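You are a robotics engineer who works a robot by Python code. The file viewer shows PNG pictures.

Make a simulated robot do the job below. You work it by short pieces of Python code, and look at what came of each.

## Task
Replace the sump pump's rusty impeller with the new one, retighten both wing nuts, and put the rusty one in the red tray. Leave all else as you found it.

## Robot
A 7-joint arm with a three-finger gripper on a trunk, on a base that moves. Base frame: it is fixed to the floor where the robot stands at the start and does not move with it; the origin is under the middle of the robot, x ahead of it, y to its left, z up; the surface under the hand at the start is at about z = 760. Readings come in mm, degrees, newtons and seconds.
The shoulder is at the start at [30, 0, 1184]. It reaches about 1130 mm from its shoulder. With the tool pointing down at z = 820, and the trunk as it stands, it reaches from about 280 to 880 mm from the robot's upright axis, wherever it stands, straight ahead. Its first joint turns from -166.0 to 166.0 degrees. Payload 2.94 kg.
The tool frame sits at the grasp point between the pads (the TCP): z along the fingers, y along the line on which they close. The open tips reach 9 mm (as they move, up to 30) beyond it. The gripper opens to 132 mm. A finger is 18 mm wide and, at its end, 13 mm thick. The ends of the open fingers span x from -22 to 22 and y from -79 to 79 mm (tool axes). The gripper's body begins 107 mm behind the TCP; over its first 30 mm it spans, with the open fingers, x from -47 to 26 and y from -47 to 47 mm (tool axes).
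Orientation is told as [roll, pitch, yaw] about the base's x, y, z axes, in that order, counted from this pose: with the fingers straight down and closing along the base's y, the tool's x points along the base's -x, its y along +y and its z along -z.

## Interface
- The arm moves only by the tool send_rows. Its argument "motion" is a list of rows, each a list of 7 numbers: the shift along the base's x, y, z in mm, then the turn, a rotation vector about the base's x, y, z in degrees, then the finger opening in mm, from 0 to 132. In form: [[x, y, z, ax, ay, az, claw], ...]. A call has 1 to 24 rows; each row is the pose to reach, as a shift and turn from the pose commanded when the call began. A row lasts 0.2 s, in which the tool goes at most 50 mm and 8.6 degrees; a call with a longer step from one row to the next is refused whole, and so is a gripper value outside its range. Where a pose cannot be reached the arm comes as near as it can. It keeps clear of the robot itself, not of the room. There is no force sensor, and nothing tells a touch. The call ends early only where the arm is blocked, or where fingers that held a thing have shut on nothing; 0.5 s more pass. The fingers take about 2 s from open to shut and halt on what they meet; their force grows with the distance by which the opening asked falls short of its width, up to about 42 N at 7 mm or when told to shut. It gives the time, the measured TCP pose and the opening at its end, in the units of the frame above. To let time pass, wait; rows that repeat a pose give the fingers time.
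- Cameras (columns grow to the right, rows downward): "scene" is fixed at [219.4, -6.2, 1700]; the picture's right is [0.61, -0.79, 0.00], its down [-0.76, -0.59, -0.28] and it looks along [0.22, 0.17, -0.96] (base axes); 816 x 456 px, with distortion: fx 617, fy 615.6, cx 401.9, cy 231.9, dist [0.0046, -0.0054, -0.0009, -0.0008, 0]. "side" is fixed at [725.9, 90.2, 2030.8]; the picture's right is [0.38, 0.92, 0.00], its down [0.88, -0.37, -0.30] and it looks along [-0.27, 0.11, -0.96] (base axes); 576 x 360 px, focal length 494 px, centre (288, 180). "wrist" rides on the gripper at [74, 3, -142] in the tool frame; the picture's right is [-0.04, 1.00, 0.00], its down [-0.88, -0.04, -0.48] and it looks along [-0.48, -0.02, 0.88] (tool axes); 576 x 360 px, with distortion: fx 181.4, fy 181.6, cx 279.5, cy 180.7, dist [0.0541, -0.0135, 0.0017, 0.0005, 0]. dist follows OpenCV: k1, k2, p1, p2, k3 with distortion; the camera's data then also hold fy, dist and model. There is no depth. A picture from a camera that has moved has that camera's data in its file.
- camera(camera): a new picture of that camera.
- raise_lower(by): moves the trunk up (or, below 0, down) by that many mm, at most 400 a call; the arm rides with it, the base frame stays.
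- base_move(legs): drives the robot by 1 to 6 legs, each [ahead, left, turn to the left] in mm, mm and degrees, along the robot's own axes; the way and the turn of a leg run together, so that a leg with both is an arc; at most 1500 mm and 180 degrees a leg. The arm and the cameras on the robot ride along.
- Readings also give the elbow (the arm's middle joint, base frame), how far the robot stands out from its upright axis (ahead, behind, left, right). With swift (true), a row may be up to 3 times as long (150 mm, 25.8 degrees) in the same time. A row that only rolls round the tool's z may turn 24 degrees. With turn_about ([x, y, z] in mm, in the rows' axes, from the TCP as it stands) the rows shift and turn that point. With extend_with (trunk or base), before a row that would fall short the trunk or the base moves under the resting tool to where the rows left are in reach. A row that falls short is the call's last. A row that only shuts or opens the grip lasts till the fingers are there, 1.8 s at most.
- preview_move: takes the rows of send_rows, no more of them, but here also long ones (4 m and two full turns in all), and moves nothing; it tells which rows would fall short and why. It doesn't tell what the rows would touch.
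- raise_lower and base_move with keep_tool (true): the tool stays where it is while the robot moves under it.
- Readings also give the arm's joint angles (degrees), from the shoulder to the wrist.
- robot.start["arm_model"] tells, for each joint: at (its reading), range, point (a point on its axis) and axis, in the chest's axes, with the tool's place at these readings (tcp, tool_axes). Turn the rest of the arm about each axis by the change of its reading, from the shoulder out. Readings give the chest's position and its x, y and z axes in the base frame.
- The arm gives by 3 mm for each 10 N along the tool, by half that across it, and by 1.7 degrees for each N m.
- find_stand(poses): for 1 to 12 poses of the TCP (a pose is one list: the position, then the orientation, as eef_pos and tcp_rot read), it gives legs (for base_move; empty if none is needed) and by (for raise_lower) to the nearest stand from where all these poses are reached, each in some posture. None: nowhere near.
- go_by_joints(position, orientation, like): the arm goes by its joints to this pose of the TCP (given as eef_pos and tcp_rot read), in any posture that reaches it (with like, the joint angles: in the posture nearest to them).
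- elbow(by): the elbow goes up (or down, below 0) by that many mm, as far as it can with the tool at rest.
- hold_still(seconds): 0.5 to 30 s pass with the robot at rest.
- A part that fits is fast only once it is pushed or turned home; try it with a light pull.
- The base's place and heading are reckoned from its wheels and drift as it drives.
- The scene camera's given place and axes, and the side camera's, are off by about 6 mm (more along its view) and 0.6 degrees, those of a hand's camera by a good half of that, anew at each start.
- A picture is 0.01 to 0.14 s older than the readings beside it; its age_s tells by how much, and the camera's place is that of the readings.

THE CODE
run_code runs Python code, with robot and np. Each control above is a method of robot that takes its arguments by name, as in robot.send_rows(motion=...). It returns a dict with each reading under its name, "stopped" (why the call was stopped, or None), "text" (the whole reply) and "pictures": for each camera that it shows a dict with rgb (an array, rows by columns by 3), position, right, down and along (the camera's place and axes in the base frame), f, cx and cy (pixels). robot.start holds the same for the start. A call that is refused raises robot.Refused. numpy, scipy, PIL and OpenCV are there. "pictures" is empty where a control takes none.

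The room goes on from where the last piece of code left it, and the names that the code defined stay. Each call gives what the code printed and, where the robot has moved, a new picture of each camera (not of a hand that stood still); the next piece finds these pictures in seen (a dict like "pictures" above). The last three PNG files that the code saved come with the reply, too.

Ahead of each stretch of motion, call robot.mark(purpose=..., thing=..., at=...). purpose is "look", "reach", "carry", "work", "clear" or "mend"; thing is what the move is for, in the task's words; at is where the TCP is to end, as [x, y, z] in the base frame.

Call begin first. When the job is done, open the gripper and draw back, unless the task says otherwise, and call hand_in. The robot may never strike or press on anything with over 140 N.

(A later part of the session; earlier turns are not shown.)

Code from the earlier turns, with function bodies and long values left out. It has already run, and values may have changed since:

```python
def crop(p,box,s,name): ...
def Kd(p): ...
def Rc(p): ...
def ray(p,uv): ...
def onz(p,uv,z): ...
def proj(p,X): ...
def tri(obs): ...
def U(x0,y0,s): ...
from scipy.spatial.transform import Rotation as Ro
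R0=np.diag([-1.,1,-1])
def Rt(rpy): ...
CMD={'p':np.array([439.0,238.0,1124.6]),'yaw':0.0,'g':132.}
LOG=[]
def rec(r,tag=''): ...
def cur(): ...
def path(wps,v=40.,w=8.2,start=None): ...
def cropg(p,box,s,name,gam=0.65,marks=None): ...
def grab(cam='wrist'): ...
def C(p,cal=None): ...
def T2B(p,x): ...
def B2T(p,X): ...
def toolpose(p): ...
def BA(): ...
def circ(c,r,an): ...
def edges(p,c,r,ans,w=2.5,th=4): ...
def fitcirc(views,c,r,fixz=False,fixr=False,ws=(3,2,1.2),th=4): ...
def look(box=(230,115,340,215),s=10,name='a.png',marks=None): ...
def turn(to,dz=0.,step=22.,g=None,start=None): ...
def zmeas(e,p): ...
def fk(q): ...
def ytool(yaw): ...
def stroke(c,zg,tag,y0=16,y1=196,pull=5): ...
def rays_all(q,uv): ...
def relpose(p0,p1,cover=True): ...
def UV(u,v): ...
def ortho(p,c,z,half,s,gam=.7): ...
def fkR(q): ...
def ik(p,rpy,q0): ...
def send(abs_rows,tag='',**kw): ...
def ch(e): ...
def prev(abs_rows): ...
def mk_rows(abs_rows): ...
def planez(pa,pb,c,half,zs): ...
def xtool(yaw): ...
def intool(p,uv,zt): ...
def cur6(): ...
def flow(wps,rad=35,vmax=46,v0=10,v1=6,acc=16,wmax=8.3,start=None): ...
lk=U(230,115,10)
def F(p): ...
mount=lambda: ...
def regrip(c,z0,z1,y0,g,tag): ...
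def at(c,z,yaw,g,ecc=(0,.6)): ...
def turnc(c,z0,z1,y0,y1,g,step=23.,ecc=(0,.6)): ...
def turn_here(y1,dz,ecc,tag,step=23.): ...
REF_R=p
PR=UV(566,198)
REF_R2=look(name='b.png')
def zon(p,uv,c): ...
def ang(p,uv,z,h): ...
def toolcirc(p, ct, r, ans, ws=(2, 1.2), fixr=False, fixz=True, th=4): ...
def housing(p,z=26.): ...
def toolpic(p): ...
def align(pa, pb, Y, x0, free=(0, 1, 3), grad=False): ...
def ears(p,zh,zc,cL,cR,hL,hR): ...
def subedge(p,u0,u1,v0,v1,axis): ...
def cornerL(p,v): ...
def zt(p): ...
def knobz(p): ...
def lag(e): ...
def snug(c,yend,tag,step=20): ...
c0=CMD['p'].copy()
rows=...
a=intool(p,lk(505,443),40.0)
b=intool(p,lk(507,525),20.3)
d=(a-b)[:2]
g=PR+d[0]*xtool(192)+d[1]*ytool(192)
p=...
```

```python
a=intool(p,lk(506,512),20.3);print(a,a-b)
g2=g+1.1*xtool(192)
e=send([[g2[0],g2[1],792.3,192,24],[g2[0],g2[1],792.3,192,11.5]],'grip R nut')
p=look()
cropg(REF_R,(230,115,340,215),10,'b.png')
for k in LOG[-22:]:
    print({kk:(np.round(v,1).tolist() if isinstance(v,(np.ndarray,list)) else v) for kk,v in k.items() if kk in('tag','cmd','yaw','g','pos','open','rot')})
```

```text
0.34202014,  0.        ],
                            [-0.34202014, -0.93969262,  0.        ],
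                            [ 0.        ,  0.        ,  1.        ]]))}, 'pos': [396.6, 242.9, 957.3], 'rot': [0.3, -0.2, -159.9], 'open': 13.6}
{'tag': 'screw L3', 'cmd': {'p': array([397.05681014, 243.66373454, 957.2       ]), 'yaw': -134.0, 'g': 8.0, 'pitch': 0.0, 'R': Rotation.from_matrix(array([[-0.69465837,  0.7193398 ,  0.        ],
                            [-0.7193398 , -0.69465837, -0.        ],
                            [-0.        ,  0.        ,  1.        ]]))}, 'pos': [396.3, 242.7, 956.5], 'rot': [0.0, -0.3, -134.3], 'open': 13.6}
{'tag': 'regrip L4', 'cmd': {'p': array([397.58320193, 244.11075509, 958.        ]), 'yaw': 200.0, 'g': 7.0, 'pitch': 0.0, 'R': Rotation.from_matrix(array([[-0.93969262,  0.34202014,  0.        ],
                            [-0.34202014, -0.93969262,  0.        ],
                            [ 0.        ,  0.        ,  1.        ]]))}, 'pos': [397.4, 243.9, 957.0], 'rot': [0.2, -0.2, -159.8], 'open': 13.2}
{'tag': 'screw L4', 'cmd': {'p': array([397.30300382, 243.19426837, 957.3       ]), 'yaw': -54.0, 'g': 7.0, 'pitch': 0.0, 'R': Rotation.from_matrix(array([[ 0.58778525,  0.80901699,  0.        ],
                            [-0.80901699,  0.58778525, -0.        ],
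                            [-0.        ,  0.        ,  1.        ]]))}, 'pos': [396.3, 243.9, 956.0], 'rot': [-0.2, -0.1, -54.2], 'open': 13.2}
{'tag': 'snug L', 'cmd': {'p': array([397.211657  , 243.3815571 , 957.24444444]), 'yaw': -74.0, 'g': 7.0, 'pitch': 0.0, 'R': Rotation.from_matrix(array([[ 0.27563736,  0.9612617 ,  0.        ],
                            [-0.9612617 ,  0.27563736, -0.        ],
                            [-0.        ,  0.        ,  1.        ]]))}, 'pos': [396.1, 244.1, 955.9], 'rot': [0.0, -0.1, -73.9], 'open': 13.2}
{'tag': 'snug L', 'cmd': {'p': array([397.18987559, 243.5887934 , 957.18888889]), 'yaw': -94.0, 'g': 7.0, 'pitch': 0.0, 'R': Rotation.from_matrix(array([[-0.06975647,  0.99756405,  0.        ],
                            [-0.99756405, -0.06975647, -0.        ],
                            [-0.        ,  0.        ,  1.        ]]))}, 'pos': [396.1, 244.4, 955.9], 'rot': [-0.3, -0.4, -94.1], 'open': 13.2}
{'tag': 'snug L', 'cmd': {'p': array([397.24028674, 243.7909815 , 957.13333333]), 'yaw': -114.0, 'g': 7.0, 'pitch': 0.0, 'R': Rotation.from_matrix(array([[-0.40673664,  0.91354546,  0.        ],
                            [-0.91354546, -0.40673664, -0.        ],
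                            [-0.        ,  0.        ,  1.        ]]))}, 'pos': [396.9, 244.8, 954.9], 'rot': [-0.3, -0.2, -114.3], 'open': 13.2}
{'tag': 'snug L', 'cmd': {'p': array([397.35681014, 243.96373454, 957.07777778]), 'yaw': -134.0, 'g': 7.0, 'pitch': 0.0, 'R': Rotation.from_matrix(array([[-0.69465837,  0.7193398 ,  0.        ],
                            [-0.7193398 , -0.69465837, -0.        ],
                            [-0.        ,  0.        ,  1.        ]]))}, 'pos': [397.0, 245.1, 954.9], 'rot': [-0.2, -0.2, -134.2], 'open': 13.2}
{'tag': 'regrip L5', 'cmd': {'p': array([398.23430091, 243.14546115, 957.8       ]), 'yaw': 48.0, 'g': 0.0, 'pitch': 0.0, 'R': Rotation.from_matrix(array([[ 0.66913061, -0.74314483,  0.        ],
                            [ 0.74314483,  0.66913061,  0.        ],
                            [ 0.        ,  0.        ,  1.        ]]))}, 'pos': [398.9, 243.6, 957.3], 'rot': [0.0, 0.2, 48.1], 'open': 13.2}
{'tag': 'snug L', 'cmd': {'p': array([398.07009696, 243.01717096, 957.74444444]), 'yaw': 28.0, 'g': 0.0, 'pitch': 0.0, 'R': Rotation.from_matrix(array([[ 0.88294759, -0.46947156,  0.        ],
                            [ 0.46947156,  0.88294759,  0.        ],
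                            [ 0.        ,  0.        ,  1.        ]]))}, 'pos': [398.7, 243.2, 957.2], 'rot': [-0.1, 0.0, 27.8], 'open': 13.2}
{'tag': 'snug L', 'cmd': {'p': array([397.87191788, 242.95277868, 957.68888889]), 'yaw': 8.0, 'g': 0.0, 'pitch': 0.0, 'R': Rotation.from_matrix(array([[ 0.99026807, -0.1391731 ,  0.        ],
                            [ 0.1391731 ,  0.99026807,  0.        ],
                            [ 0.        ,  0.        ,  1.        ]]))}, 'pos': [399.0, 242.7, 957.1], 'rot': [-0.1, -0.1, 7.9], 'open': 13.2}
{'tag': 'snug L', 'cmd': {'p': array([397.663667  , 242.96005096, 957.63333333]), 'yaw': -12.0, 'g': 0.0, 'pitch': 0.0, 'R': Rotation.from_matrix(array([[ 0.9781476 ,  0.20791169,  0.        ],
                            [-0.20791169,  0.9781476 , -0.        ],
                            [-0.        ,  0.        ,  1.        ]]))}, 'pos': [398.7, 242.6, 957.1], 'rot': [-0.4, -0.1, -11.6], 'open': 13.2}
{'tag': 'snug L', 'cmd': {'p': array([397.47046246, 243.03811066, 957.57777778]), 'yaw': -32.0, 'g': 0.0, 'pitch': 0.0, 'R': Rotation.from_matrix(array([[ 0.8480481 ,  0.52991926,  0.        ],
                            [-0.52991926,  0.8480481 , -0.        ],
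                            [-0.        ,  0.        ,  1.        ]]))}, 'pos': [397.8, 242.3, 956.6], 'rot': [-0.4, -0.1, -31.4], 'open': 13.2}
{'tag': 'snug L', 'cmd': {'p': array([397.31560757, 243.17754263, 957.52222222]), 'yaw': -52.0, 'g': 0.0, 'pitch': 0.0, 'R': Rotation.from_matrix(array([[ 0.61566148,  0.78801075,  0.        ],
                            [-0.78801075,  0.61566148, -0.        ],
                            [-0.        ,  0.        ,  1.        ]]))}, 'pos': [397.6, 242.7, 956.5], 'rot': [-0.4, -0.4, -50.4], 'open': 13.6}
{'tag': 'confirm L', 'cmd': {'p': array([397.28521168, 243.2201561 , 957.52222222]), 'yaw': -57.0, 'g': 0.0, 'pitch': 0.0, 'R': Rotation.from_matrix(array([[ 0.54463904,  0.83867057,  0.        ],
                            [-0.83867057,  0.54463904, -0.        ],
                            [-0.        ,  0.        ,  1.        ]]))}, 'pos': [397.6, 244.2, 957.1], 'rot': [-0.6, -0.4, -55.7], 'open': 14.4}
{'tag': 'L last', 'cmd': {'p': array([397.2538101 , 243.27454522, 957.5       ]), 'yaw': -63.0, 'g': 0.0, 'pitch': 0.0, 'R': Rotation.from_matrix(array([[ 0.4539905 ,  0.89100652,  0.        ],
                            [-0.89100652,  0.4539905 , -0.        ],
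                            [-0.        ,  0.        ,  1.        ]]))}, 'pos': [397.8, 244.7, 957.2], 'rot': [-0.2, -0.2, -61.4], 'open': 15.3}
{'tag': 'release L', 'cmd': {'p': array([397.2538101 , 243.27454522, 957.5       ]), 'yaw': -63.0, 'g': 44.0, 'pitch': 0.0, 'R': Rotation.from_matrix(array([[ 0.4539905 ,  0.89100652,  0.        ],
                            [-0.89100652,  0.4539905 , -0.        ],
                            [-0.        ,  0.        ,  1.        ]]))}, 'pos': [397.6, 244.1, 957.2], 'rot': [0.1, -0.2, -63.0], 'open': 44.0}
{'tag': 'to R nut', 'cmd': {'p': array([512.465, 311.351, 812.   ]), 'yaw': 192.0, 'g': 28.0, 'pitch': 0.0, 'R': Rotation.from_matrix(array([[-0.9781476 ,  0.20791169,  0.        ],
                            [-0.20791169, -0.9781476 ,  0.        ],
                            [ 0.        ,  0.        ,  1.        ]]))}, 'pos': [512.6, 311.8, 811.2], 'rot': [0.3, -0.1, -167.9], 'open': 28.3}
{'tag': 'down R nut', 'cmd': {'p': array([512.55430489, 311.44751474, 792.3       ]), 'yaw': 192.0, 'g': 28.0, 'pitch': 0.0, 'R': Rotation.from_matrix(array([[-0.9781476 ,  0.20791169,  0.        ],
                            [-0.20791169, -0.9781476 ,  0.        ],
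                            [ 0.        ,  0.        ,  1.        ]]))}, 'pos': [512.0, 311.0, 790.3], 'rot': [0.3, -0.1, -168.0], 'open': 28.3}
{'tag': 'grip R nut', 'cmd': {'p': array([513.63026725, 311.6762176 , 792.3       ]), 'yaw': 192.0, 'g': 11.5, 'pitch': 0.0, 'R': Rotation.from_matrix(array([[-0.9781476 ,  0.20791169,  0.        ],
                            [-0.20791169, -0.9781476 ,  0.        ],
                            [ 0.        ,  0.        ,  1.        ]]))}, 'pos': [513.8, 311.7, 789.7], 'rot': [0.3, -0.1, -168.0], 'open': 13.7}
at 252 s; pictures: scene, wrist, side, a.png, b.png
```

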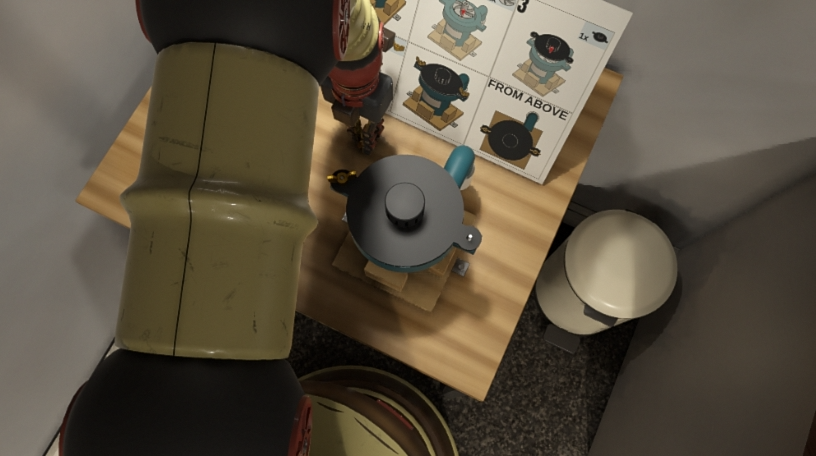

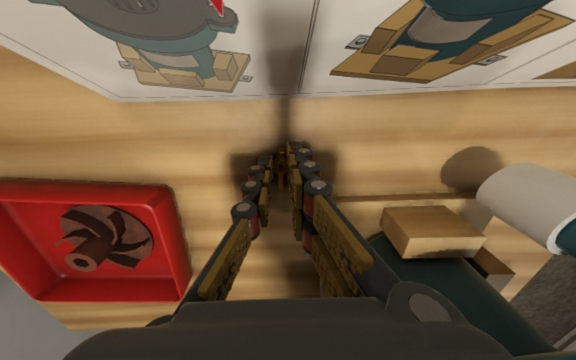

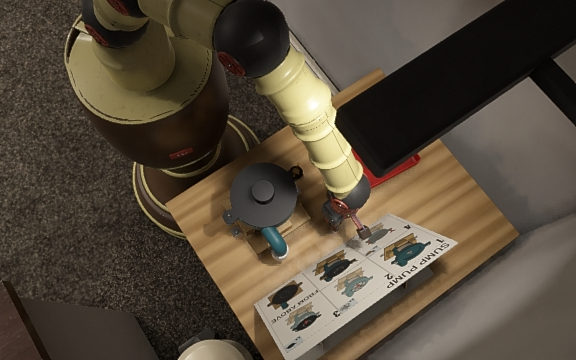

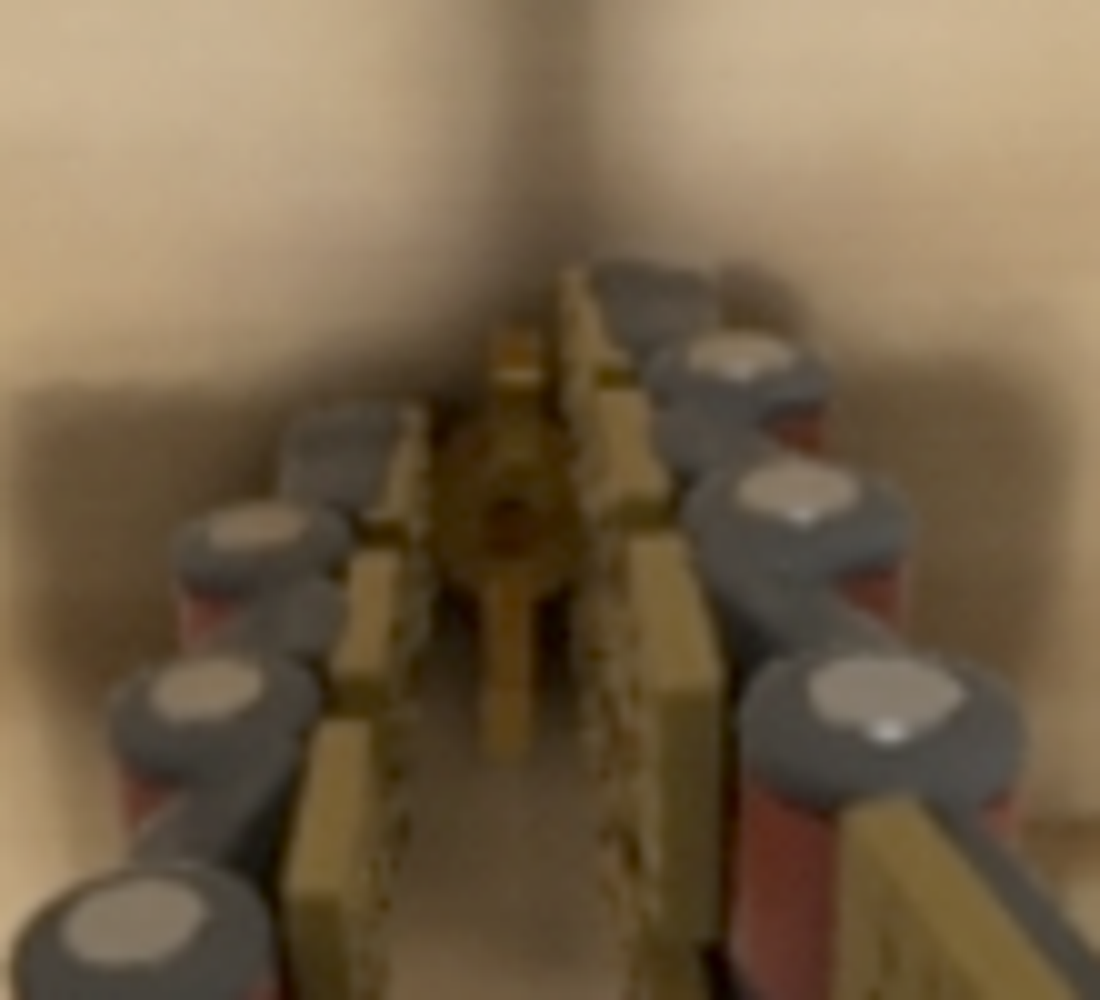

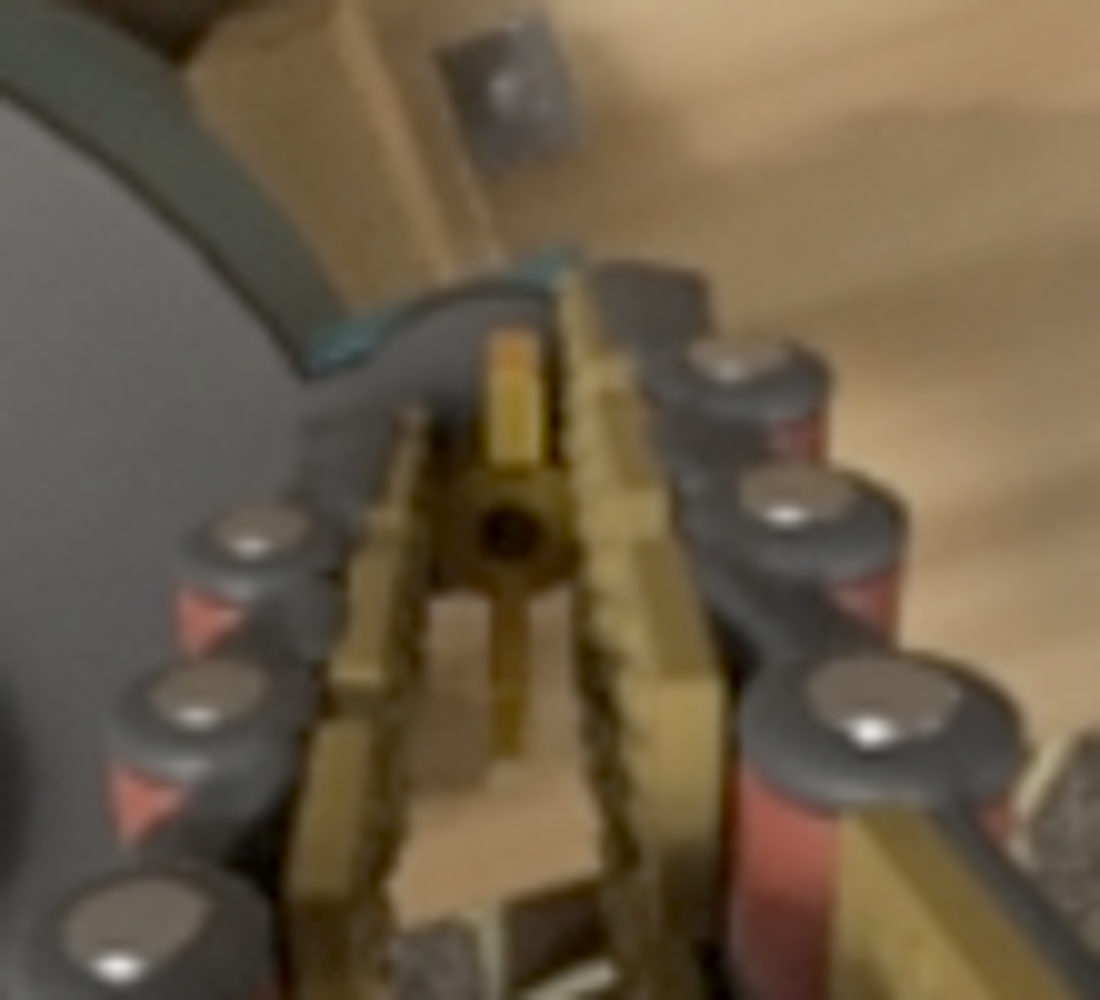

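```python
SRc=np.array([436.6,61.2])
robot.mark(purpose="carry",thing="right wing nut",at=[436.6,61.2,963.0])
c0=CMD['p'].copy()
rows=flow([[c0[0],c0[1],1015,190,11.5],[SRc[0],SRc[1],1015,175,11.5],[SRc[0],SRc[1],972.5,175,11.5]],rad=[70,25],vmax=40,v0=6,v1=5,acc=10)
print(len(rows))
if len(rows)<=24:
    e=send(rows,'carry R nut')
    p=look()
    cropg(REF_R2,(230,115,340,215),10,'b.png')
```

```text
18
97 carry R nut t 255.8 cmd [436.6  61.2 972.5] 175.0 11.5 | pos [435.7, 60.1, 972.4] [0.1, -0.3, 175.2] open 13.7 q [-8.5, -1.8, 38.0, 112.7, -0.1, 31.2, -166.6] stop None
   chest [5.1, 1.7, 1193.4] [0.0034, 0.0013] off [-0.9 -1.1 -0.1]
view 94 tool [435.96  60.24 971.71] [  0.11  -0.18 175.11] d [-0.64 -0.96 -0.79]
at 256 s; pictures: scene, wrist, side, a.png, b.png
```

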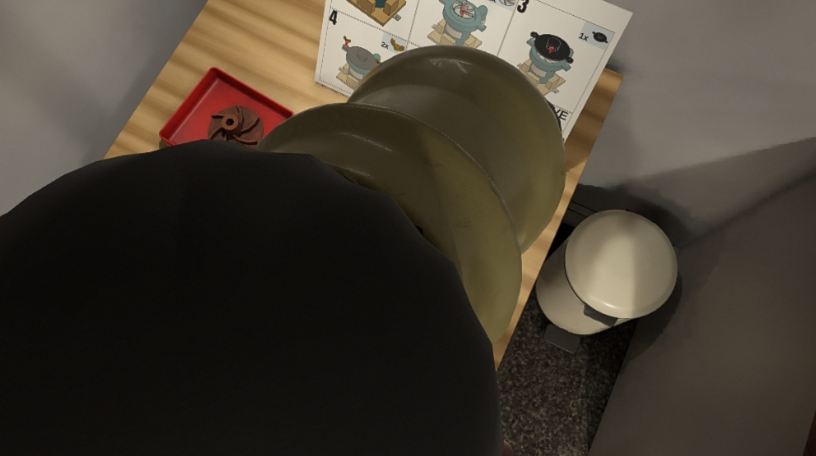

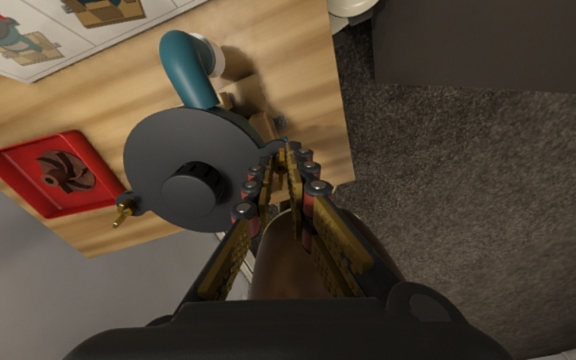

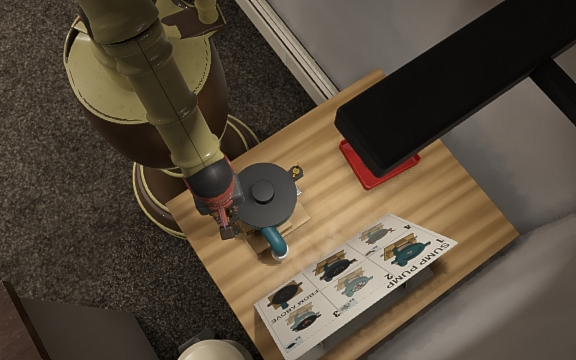

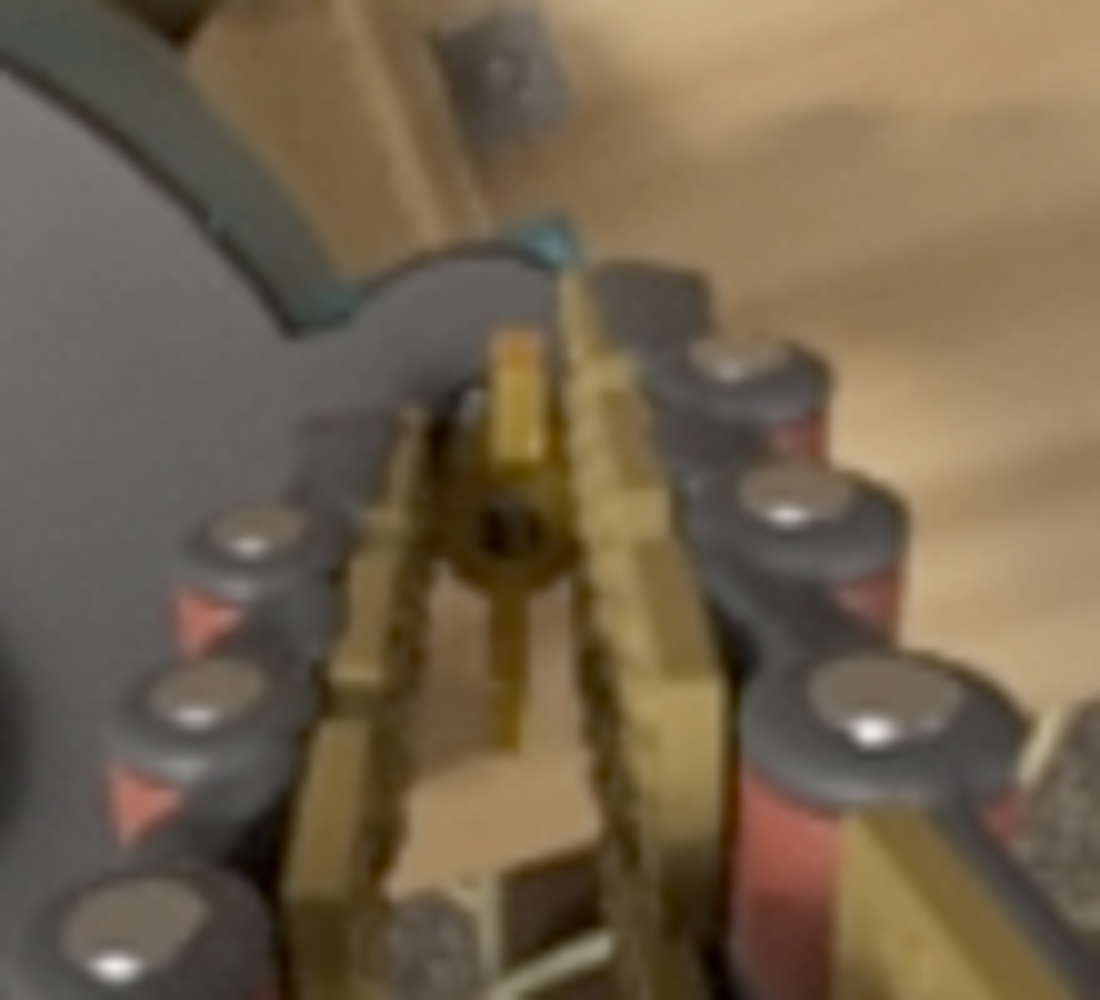

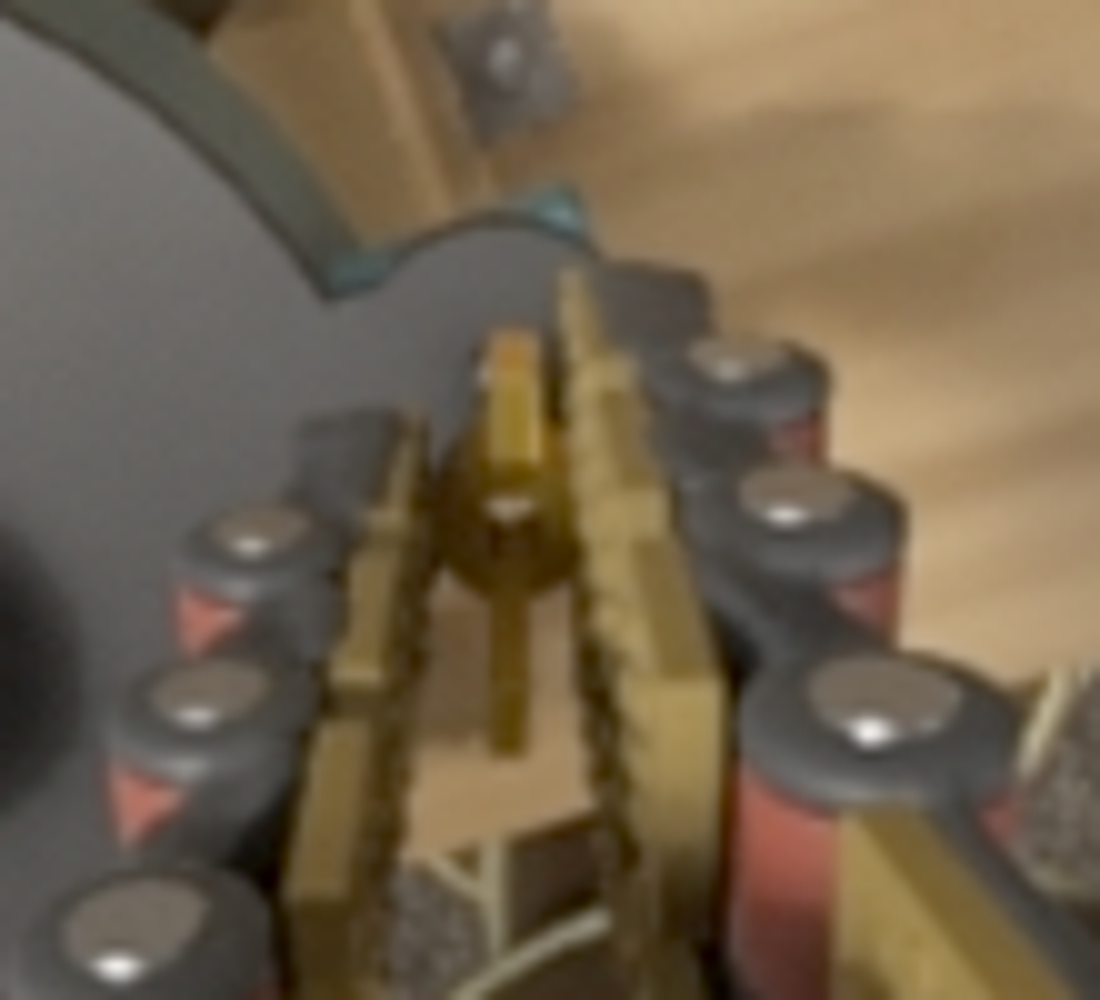

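```python
import cv2
from PIL import Image
def toolortho(p,ztool,x0,x1,y0,y1,s=10):
    t,R=toolpose(p)
    xs=np.arange(x1,x0,-1/s);ys=np.arange(y0,y1,1/s)
    X,Y=np.meshgrid(xs,ys,indexing='ij')
    P=np.stack([X.ravel(),Y.ravel(),np.full(X.size,ztool)],1)@R.T+t
    uv=np.array(proj(C(p),P)).reshape(len(xs),len(ys),2).astype(np.float32)
    return cv2.remap(p['rgb'],uv[...,0],uv[...,1],cv2.INTER_CUBIC)
ims=[]
for q,z in ((REF_R,963.3),(REF_R2,988),(p,972.5)):
    print(toolpose(q)[0].round(2),Ro.from_matrix(toolpose(q)[1]@R0).as_euler('xyz',degrees=True).round(2))
    im=toolortho(q,z-0.8-916,-5,35,-30,20,12).copy()
    for k in range(0,im.shape[0],60): im[k,:,:]=(im[k,:,:]*.5+100).astype(np.uint8)
    for k in range(0,im.shape[1],60): im[:,k,:]=(im[:,k,:]*.5+100).astype(np.uint8)
    ims.append(im)
Image.fromarray(np.vstack(ims)).save('a.png')
# pipe match
def match(q0,z0,q1,z1,zw,box,s=4):
    A=toolortho(q0,z0-.8-zw,*box,s).astype(np.float32);B=toolortho(q1,z1-.8-zw,*box,s).astype(np.float32)
    f=lambda I:(I[...,0]-I[...,2])/(I.sum(2)+30)
    W=np.eye(2,3,dtype=np.float32)
    cc,W=cv2.findTransformECC(f(A),f(B),W,cv2.MOTION_TRANSLATION,(3,200,1e-6),None,5)
    return round(cc,3),(round(-W[1,2]/s,2),round(W[0,2]/s,2))
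print(intool(p,(182,55),972-905))
for q,z in ((REF_R,963.3),(REF_R2,988)):
    print('corner',match(q,z,p,972.5,916,(15,27,-3,8)),'pipe',match(q,z,p,972.5,895,(70,150,-120,-60)))
```

```text
[437.61  60.77 961.46] [  0.17   0.01 175.1 ]
[437.53  60.72 988.67] [  0.16  -0.08 174.86]
[435.96  60.24 971.71] [  0.11  -0.18 175.11]
[ 91.89983874 -83.19768849  67.        ]
corner (0.968, (np.float32(0.35), np.float32(0.04))) pipe (0.991, (np.float32(1.59), np.float32(-1.25)))
corner (0.966, (np.float32(1.6), np.float32(-0.91))) pipe (0.965, (np.float32(0.46), np.float32(-1.51)))
at 256 s; pictures: a.png
```

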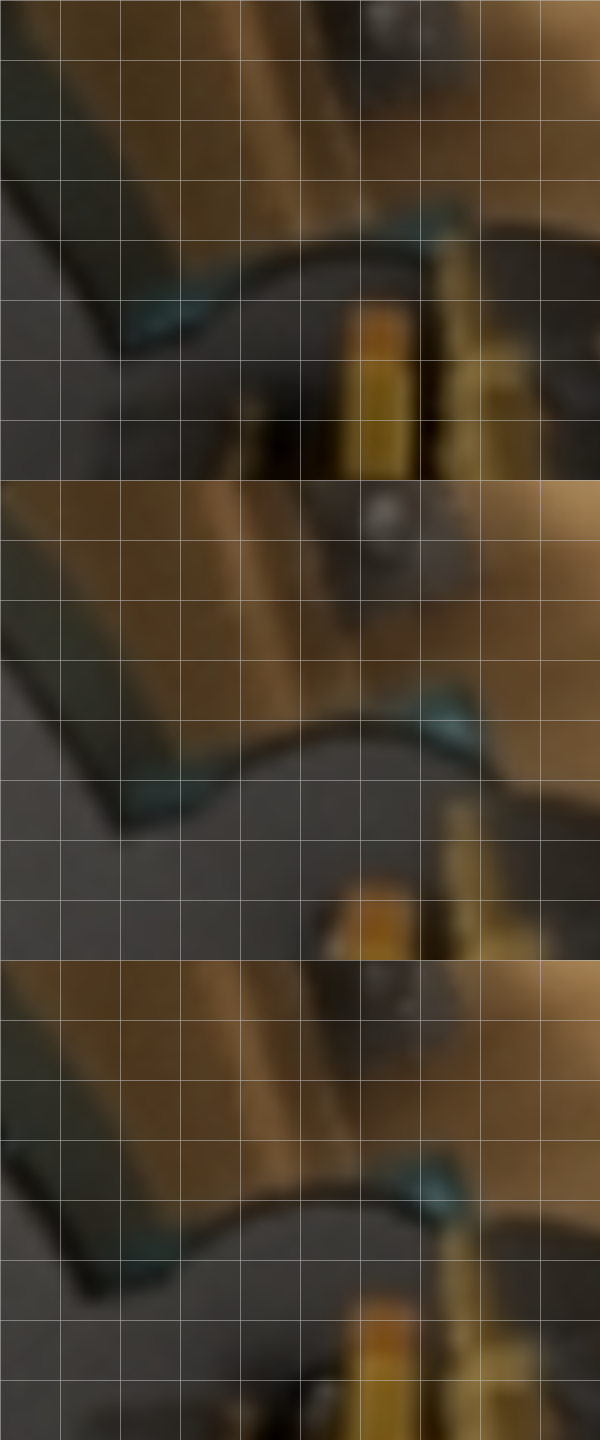

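```python
g=SRc+0.8*xtool(175)-1.2*ytool(175);print(g)
e=send([[g[0],g[1],971,175,11.5],[g[0],g[1],969.8,175,11.5]],'align R')
p=look(name='b.png')
def cmpR(p,zc):
    ims=[]
    for q,z in ((REF_R,963.3),(REF_R2,988),(p,zc)):
        im=toolortho(q,z-0.8-916,-5,35,-30,20,12).astype(float)
        im=(255*(im/255)**.6).astype(np.uint8)
        for k in range(0,im.shape[0],60): im[k,:,:]=(im[k,:,:]*.5+100).astype(np.uint8)
        for k in range(0,im.shape[1],60): im[:,k,:]=(im[:,k,:]*.5+100).astype(np.uint8)
        ims.append(im)
    Image.fromarray(np.vstack(ims)).save('a.png')
    for q,z in ((REF_R,963.3),(REF_R2,988)):
        print('corner',match(q,z,p,zc,916,(15,27,-3,8)),'pipe',match(q,z,p,zc,895,(70,150,-120,-60)))
cmpR(p,969.8)
```

```text
[437.50154265  62.32570904]
98 align R t 256.4 cmd [437.5  62.3 969.8] 175.0 11.5 | pos [439.0, 62.5, 968.8] [0.1, -0.2, 175.2] open 13.7 q [-8.7, -1.4, 38.1, 112.3, -0.1, 30.9, -166.4] stop None
   chest [5.2, 1.9, 1193.3] [0.0035, 0.0014] off [ 1.5  0.2 -1. ]
view 95 tool [438.6   61.51 968.97] [  0.16  -0.24 175.21] d [ 1.09 -0.81 -0.83]
corner (0.983, (np.float32(-1.12), np.float32(0.73))) pipe (0.985, (np.float32(0.09), np.float32(0.7)))
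corner (0.929, (np.float32(0.09), np.float32(0.35))) pipe (0.97, (np.float32(-1.22), np.float32(0.42)))
at 256 s; pictures: scene, wrist, side, b.png, a.png
```

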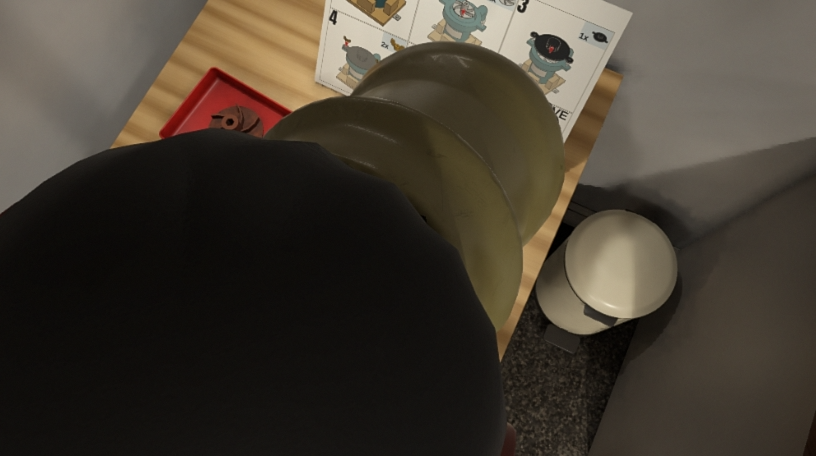

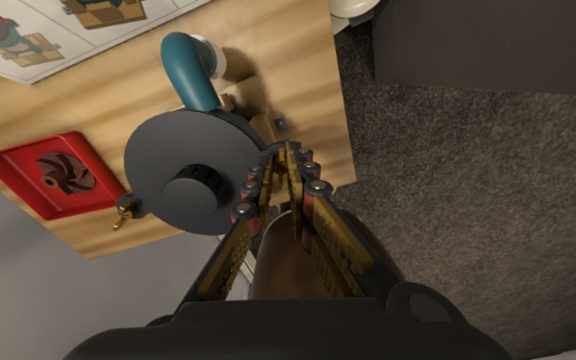

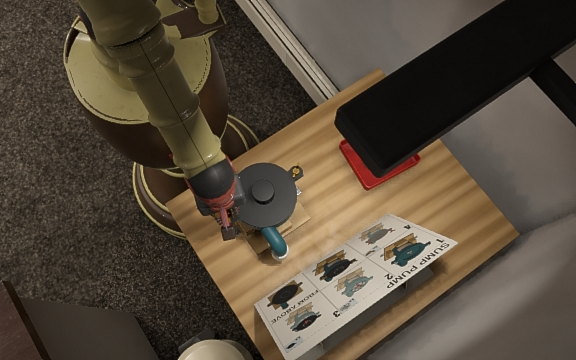

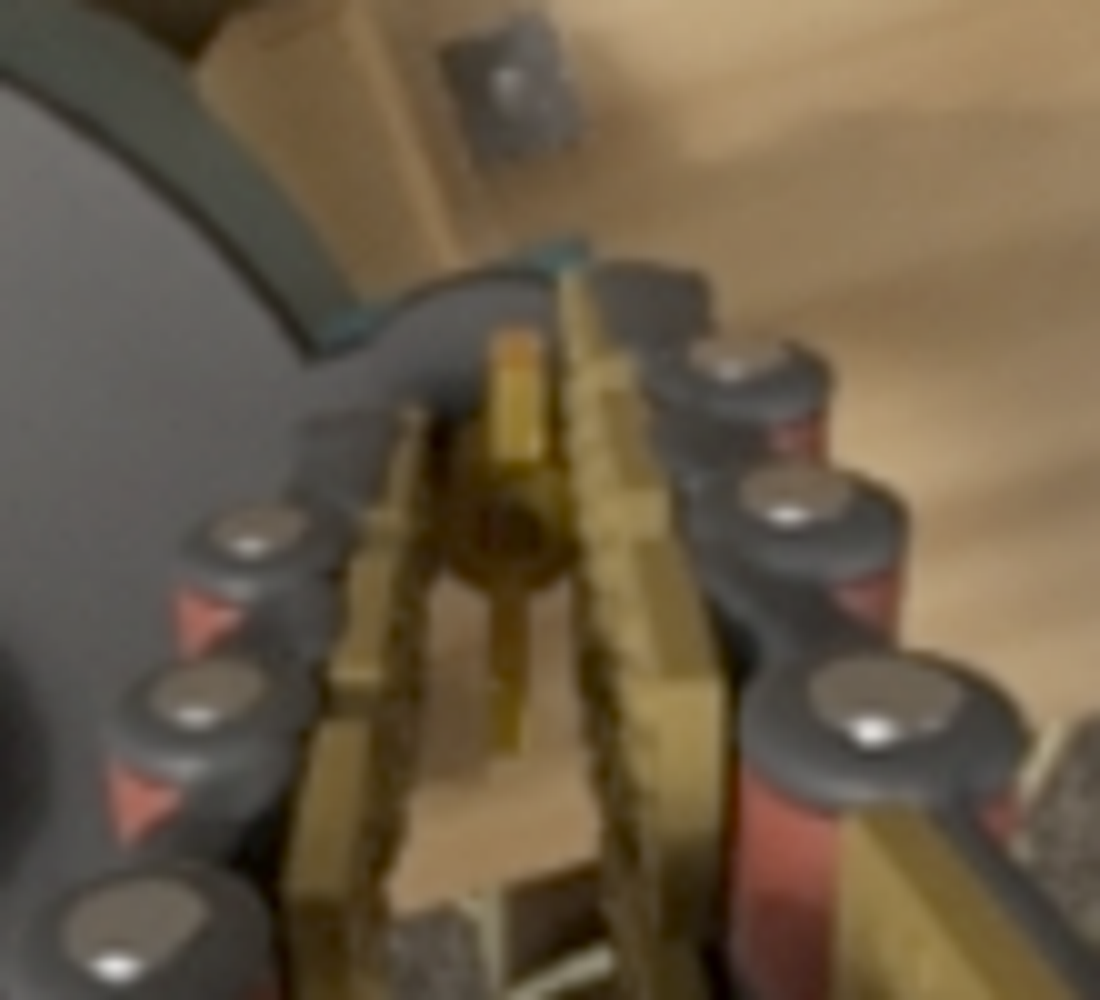

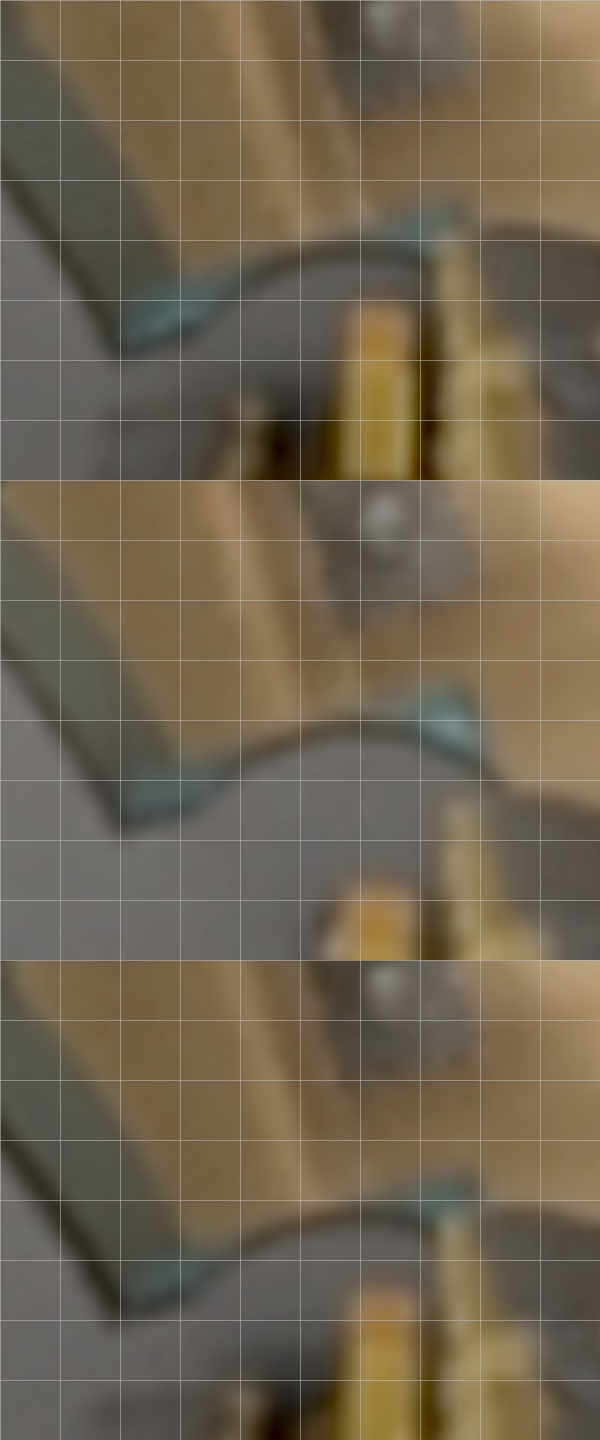

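```python
g=g-0.7*xtool(175)+0.35*ytool(175);print(g)
e=send([[g[0],g[1],z,175,11.5] for z in (969,968,966.8,965.5,964.3,963.3)],'onto stud R')
p=look(name='b.png');cmpR(p,963.3)
```

```text
[436.77370185  62.03804992]
99 onto stud R t 257.9 cmd [436.8  62.  963.3] 175.0 11.5 | pos [438.0, 63.1, 962.9] [0.1, -0.2, 175.1] open 13.7 q [-8.7, -0.8, 38.6, 112.2, -0.1, 30.0, -166.4] stop None
   chest [5.1, 1.8, 1193.3] [0.0035, 0.0014] off [ 1.2  1.1 -0.4]
view 96 tool [438.48  61.53 961.92] [  0.19  -0.2  175.13] d [ 1.7  -0.51 -1.38]
corner (0.968, (np.float32(-0.22), np.float32(0.34))) pipe (0.999, (np.float32(0.12), np.float32(0.21)))
corner (0.927, (np.float32(1.09), np.float32(-0.01))) pipe (0.949, (np.float32(-0.59), np.float32(-0.15)))
at 258 s; pictures: scene, wrist, side, b.png, a.png
```

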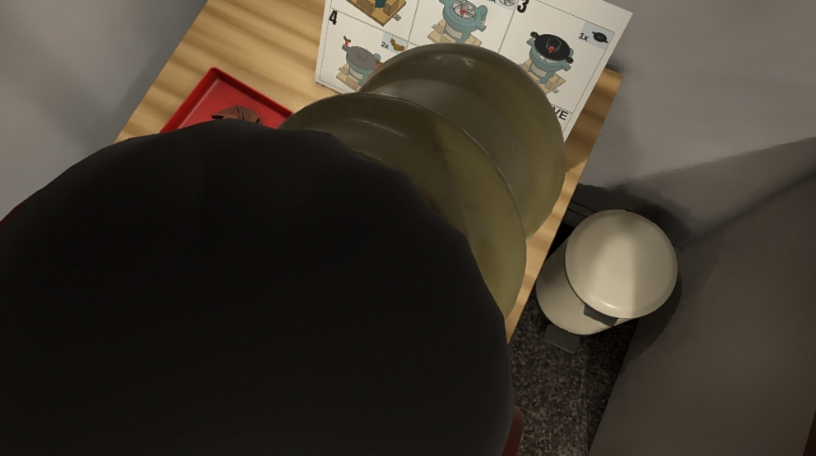

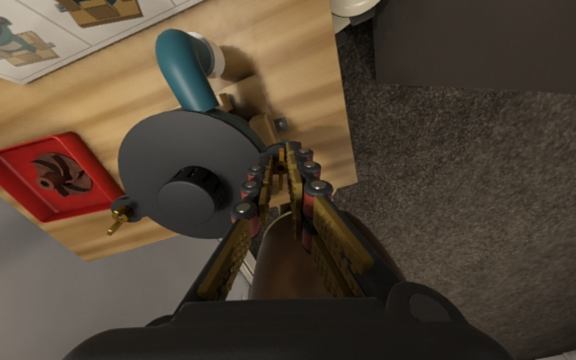

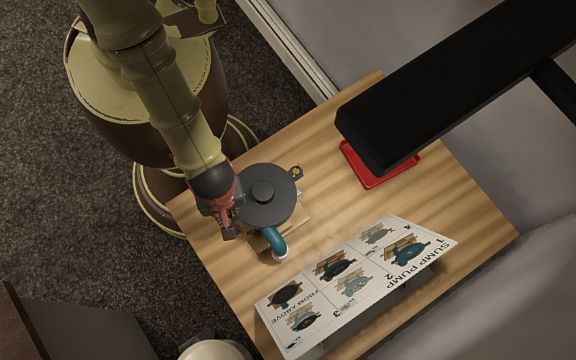

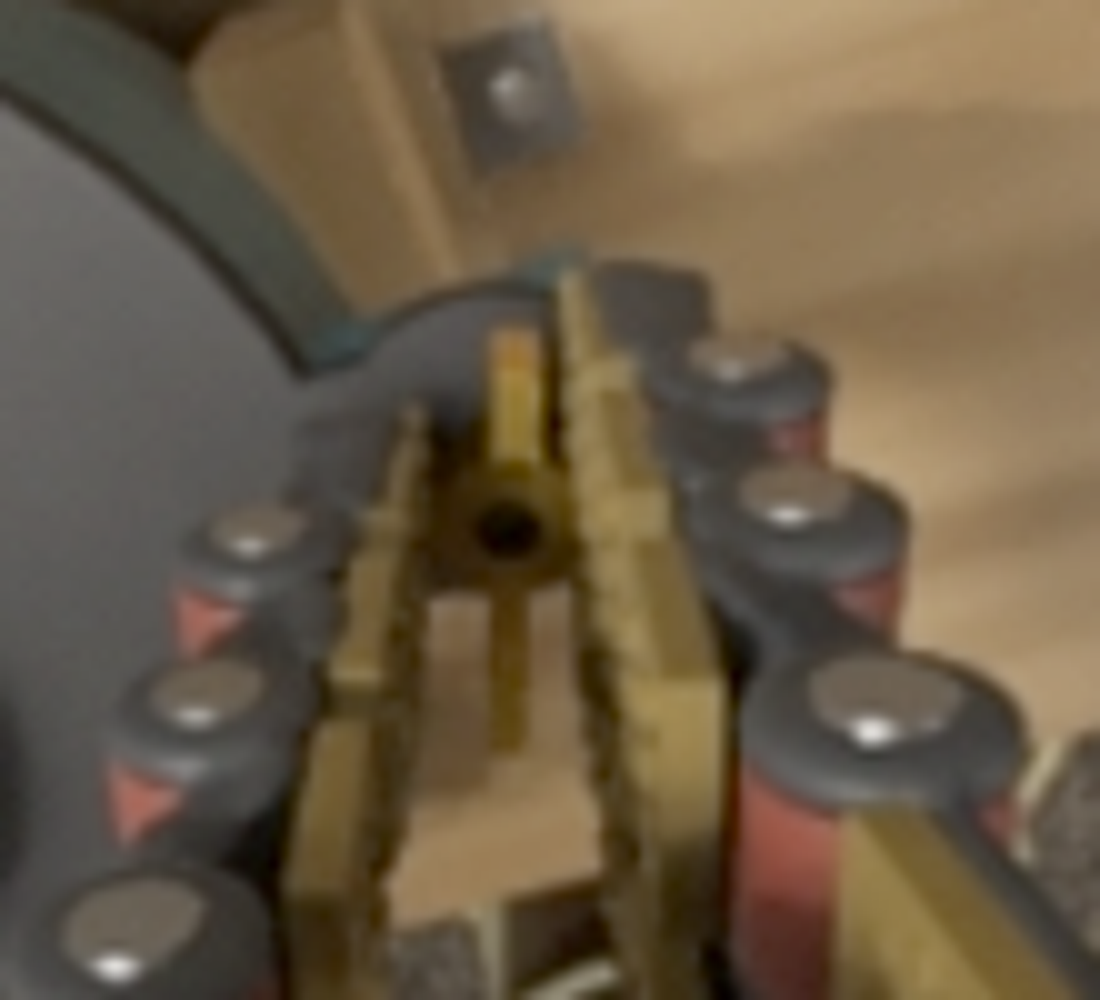

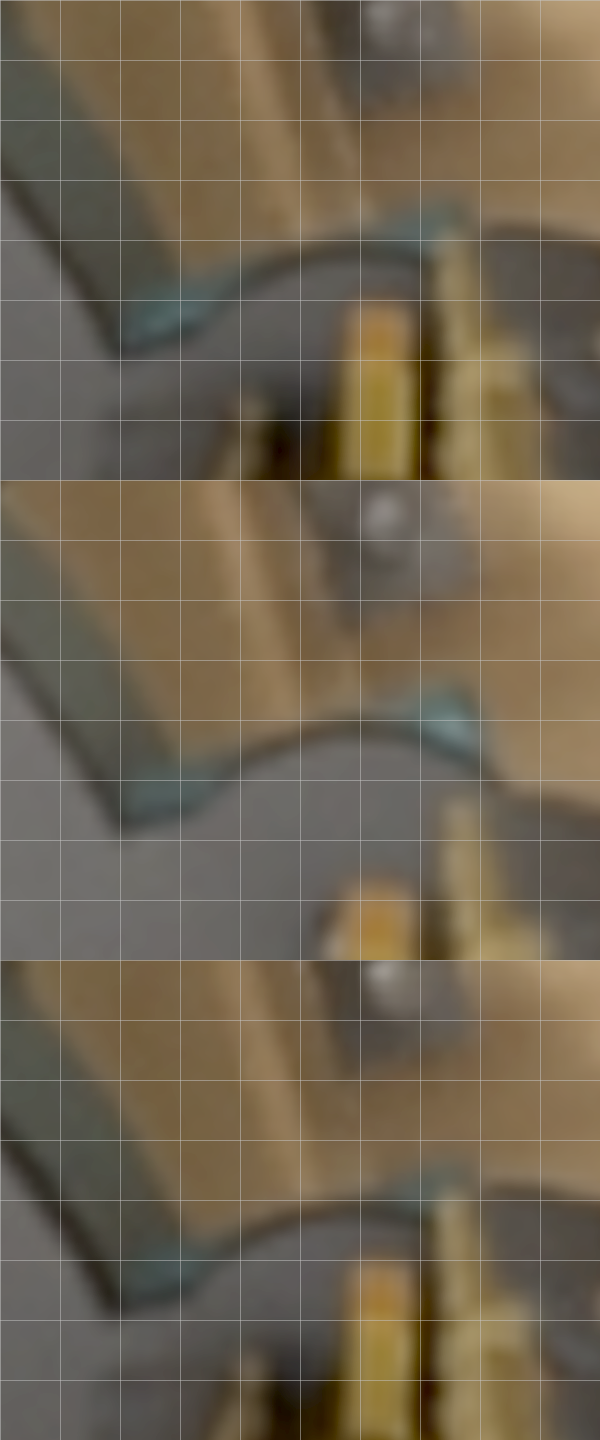

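```python
CRc=np.array([436.5,61.0])
robot.mark(purpose="work",thing="right wing nut",at=[436.5,61.0,957.5])
rows=[at(CRc,961.5,175,11.5),at(CRc,960,175,11.5),at(CRc,958.8,175,11.5)]+turnc(CRc,958.8,958.0,175,-160,11.5,23)
e=send(rows,'screw R1');print(lag(e))
p=look()
for k in LOG[-32:-18]: print(k['tag'],k['cmd']['p'].round(1),k['cmd']['yaw'],k['cmd']['g'],k['pos'],k['rot'],k['open'])
```

```text
100 screw R1 t 262.1 cmd [436.3  61.6 958. ] -160.0 11.5 | pos [435.9, 62.2, 957.4] [0.1, -0.2, -160.1] open 13.0 q [-8.6, -0.7, 39.1, 112.3, 0.1, 29.3, 168.5] stop None
   chest [5.3, 2.2, 1193.4] [0.0036, 0.0017] off [-0.4  0.6 -0.6]
-0.09999999999999432
view 97 tool [436.2   61.93 958.19] [  -0.04   -0.16 -160.05] d [-0.09  0.37  0.19]
rel cover2 [417.2 152.8 957. ] 180.15 64.0 [417.2 151.9 956.5] [   0.1    0.  -180.1] 64.0
at nut L [496.4 367.7 792.5] 192.0 28.0 [496.3 368.3 791.3] [   0.3   -0.1 -168.2] 27.8
pick L [498.5 367.7 801. ] 192.0 11.5 [498.1 367.8 799.1] [   0.3    0.  -168.2] 13.6
L above [397.2 243.5 972.5] 196.0 11.5 [396.6 243.8 972.8] [   0.1   -0.4 -164.1] 13.2
L enter [397.3 243.9 963. ] 196.0 11.5 [398.3 245.6 962.7] [   0.1   -0.4 -164.1] 13.2
screw L1 [396.9 243.6 958. ] -134.0 11.5 [396.5 243.6 959.2] [  -0.1   -0.3 -134.3] 13.6
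regrip L2 [397.3 243.8 959.2] 200.0 8.0 [398.  244.9 958.3] [   0.1   -0.1 -159.8] 13.0
screw L2 [397.1 243.7 958.2] -134.0 8.0 [398.  243.9 955.7] [  -0.3    0.  -134.4] 13.0
regrip L3 [397.3 243.8 958.2] 200.0 8.0 [396.6 242.9 957.3] [   0.3   -0.2 -159.9] 13.6
screw L3 [397.1 243.7 957.2] -134.0 8.0 [396.3 242.7 956.5] [   0.    -0.3 -134.3] 13.6
regrip L4 [397.6 244.1 958. ] 200.0 7.0 [397.4 243.9 957. ] [   0.2   -0.2 -159.8] 13.2
screw L4 [397.3 243.2 957.3] -54.0 7.0 [396.3 243.9 956. ] [ -0.2  -0.1 -54.2] 13.2
snug L [397.2 243.4 957.2] -74.0 7.0 [396.1 244.1 955.9] [  0.   -0.1 -73.9] 13.2
snug L [397.2 243.6 957.2] -94.0 7.0 [396.1 244.4 955.9] [ -0.3  -0.4 -94.1] 13.2
at 262 s; pictures: scene, wrist, side, a.png
```

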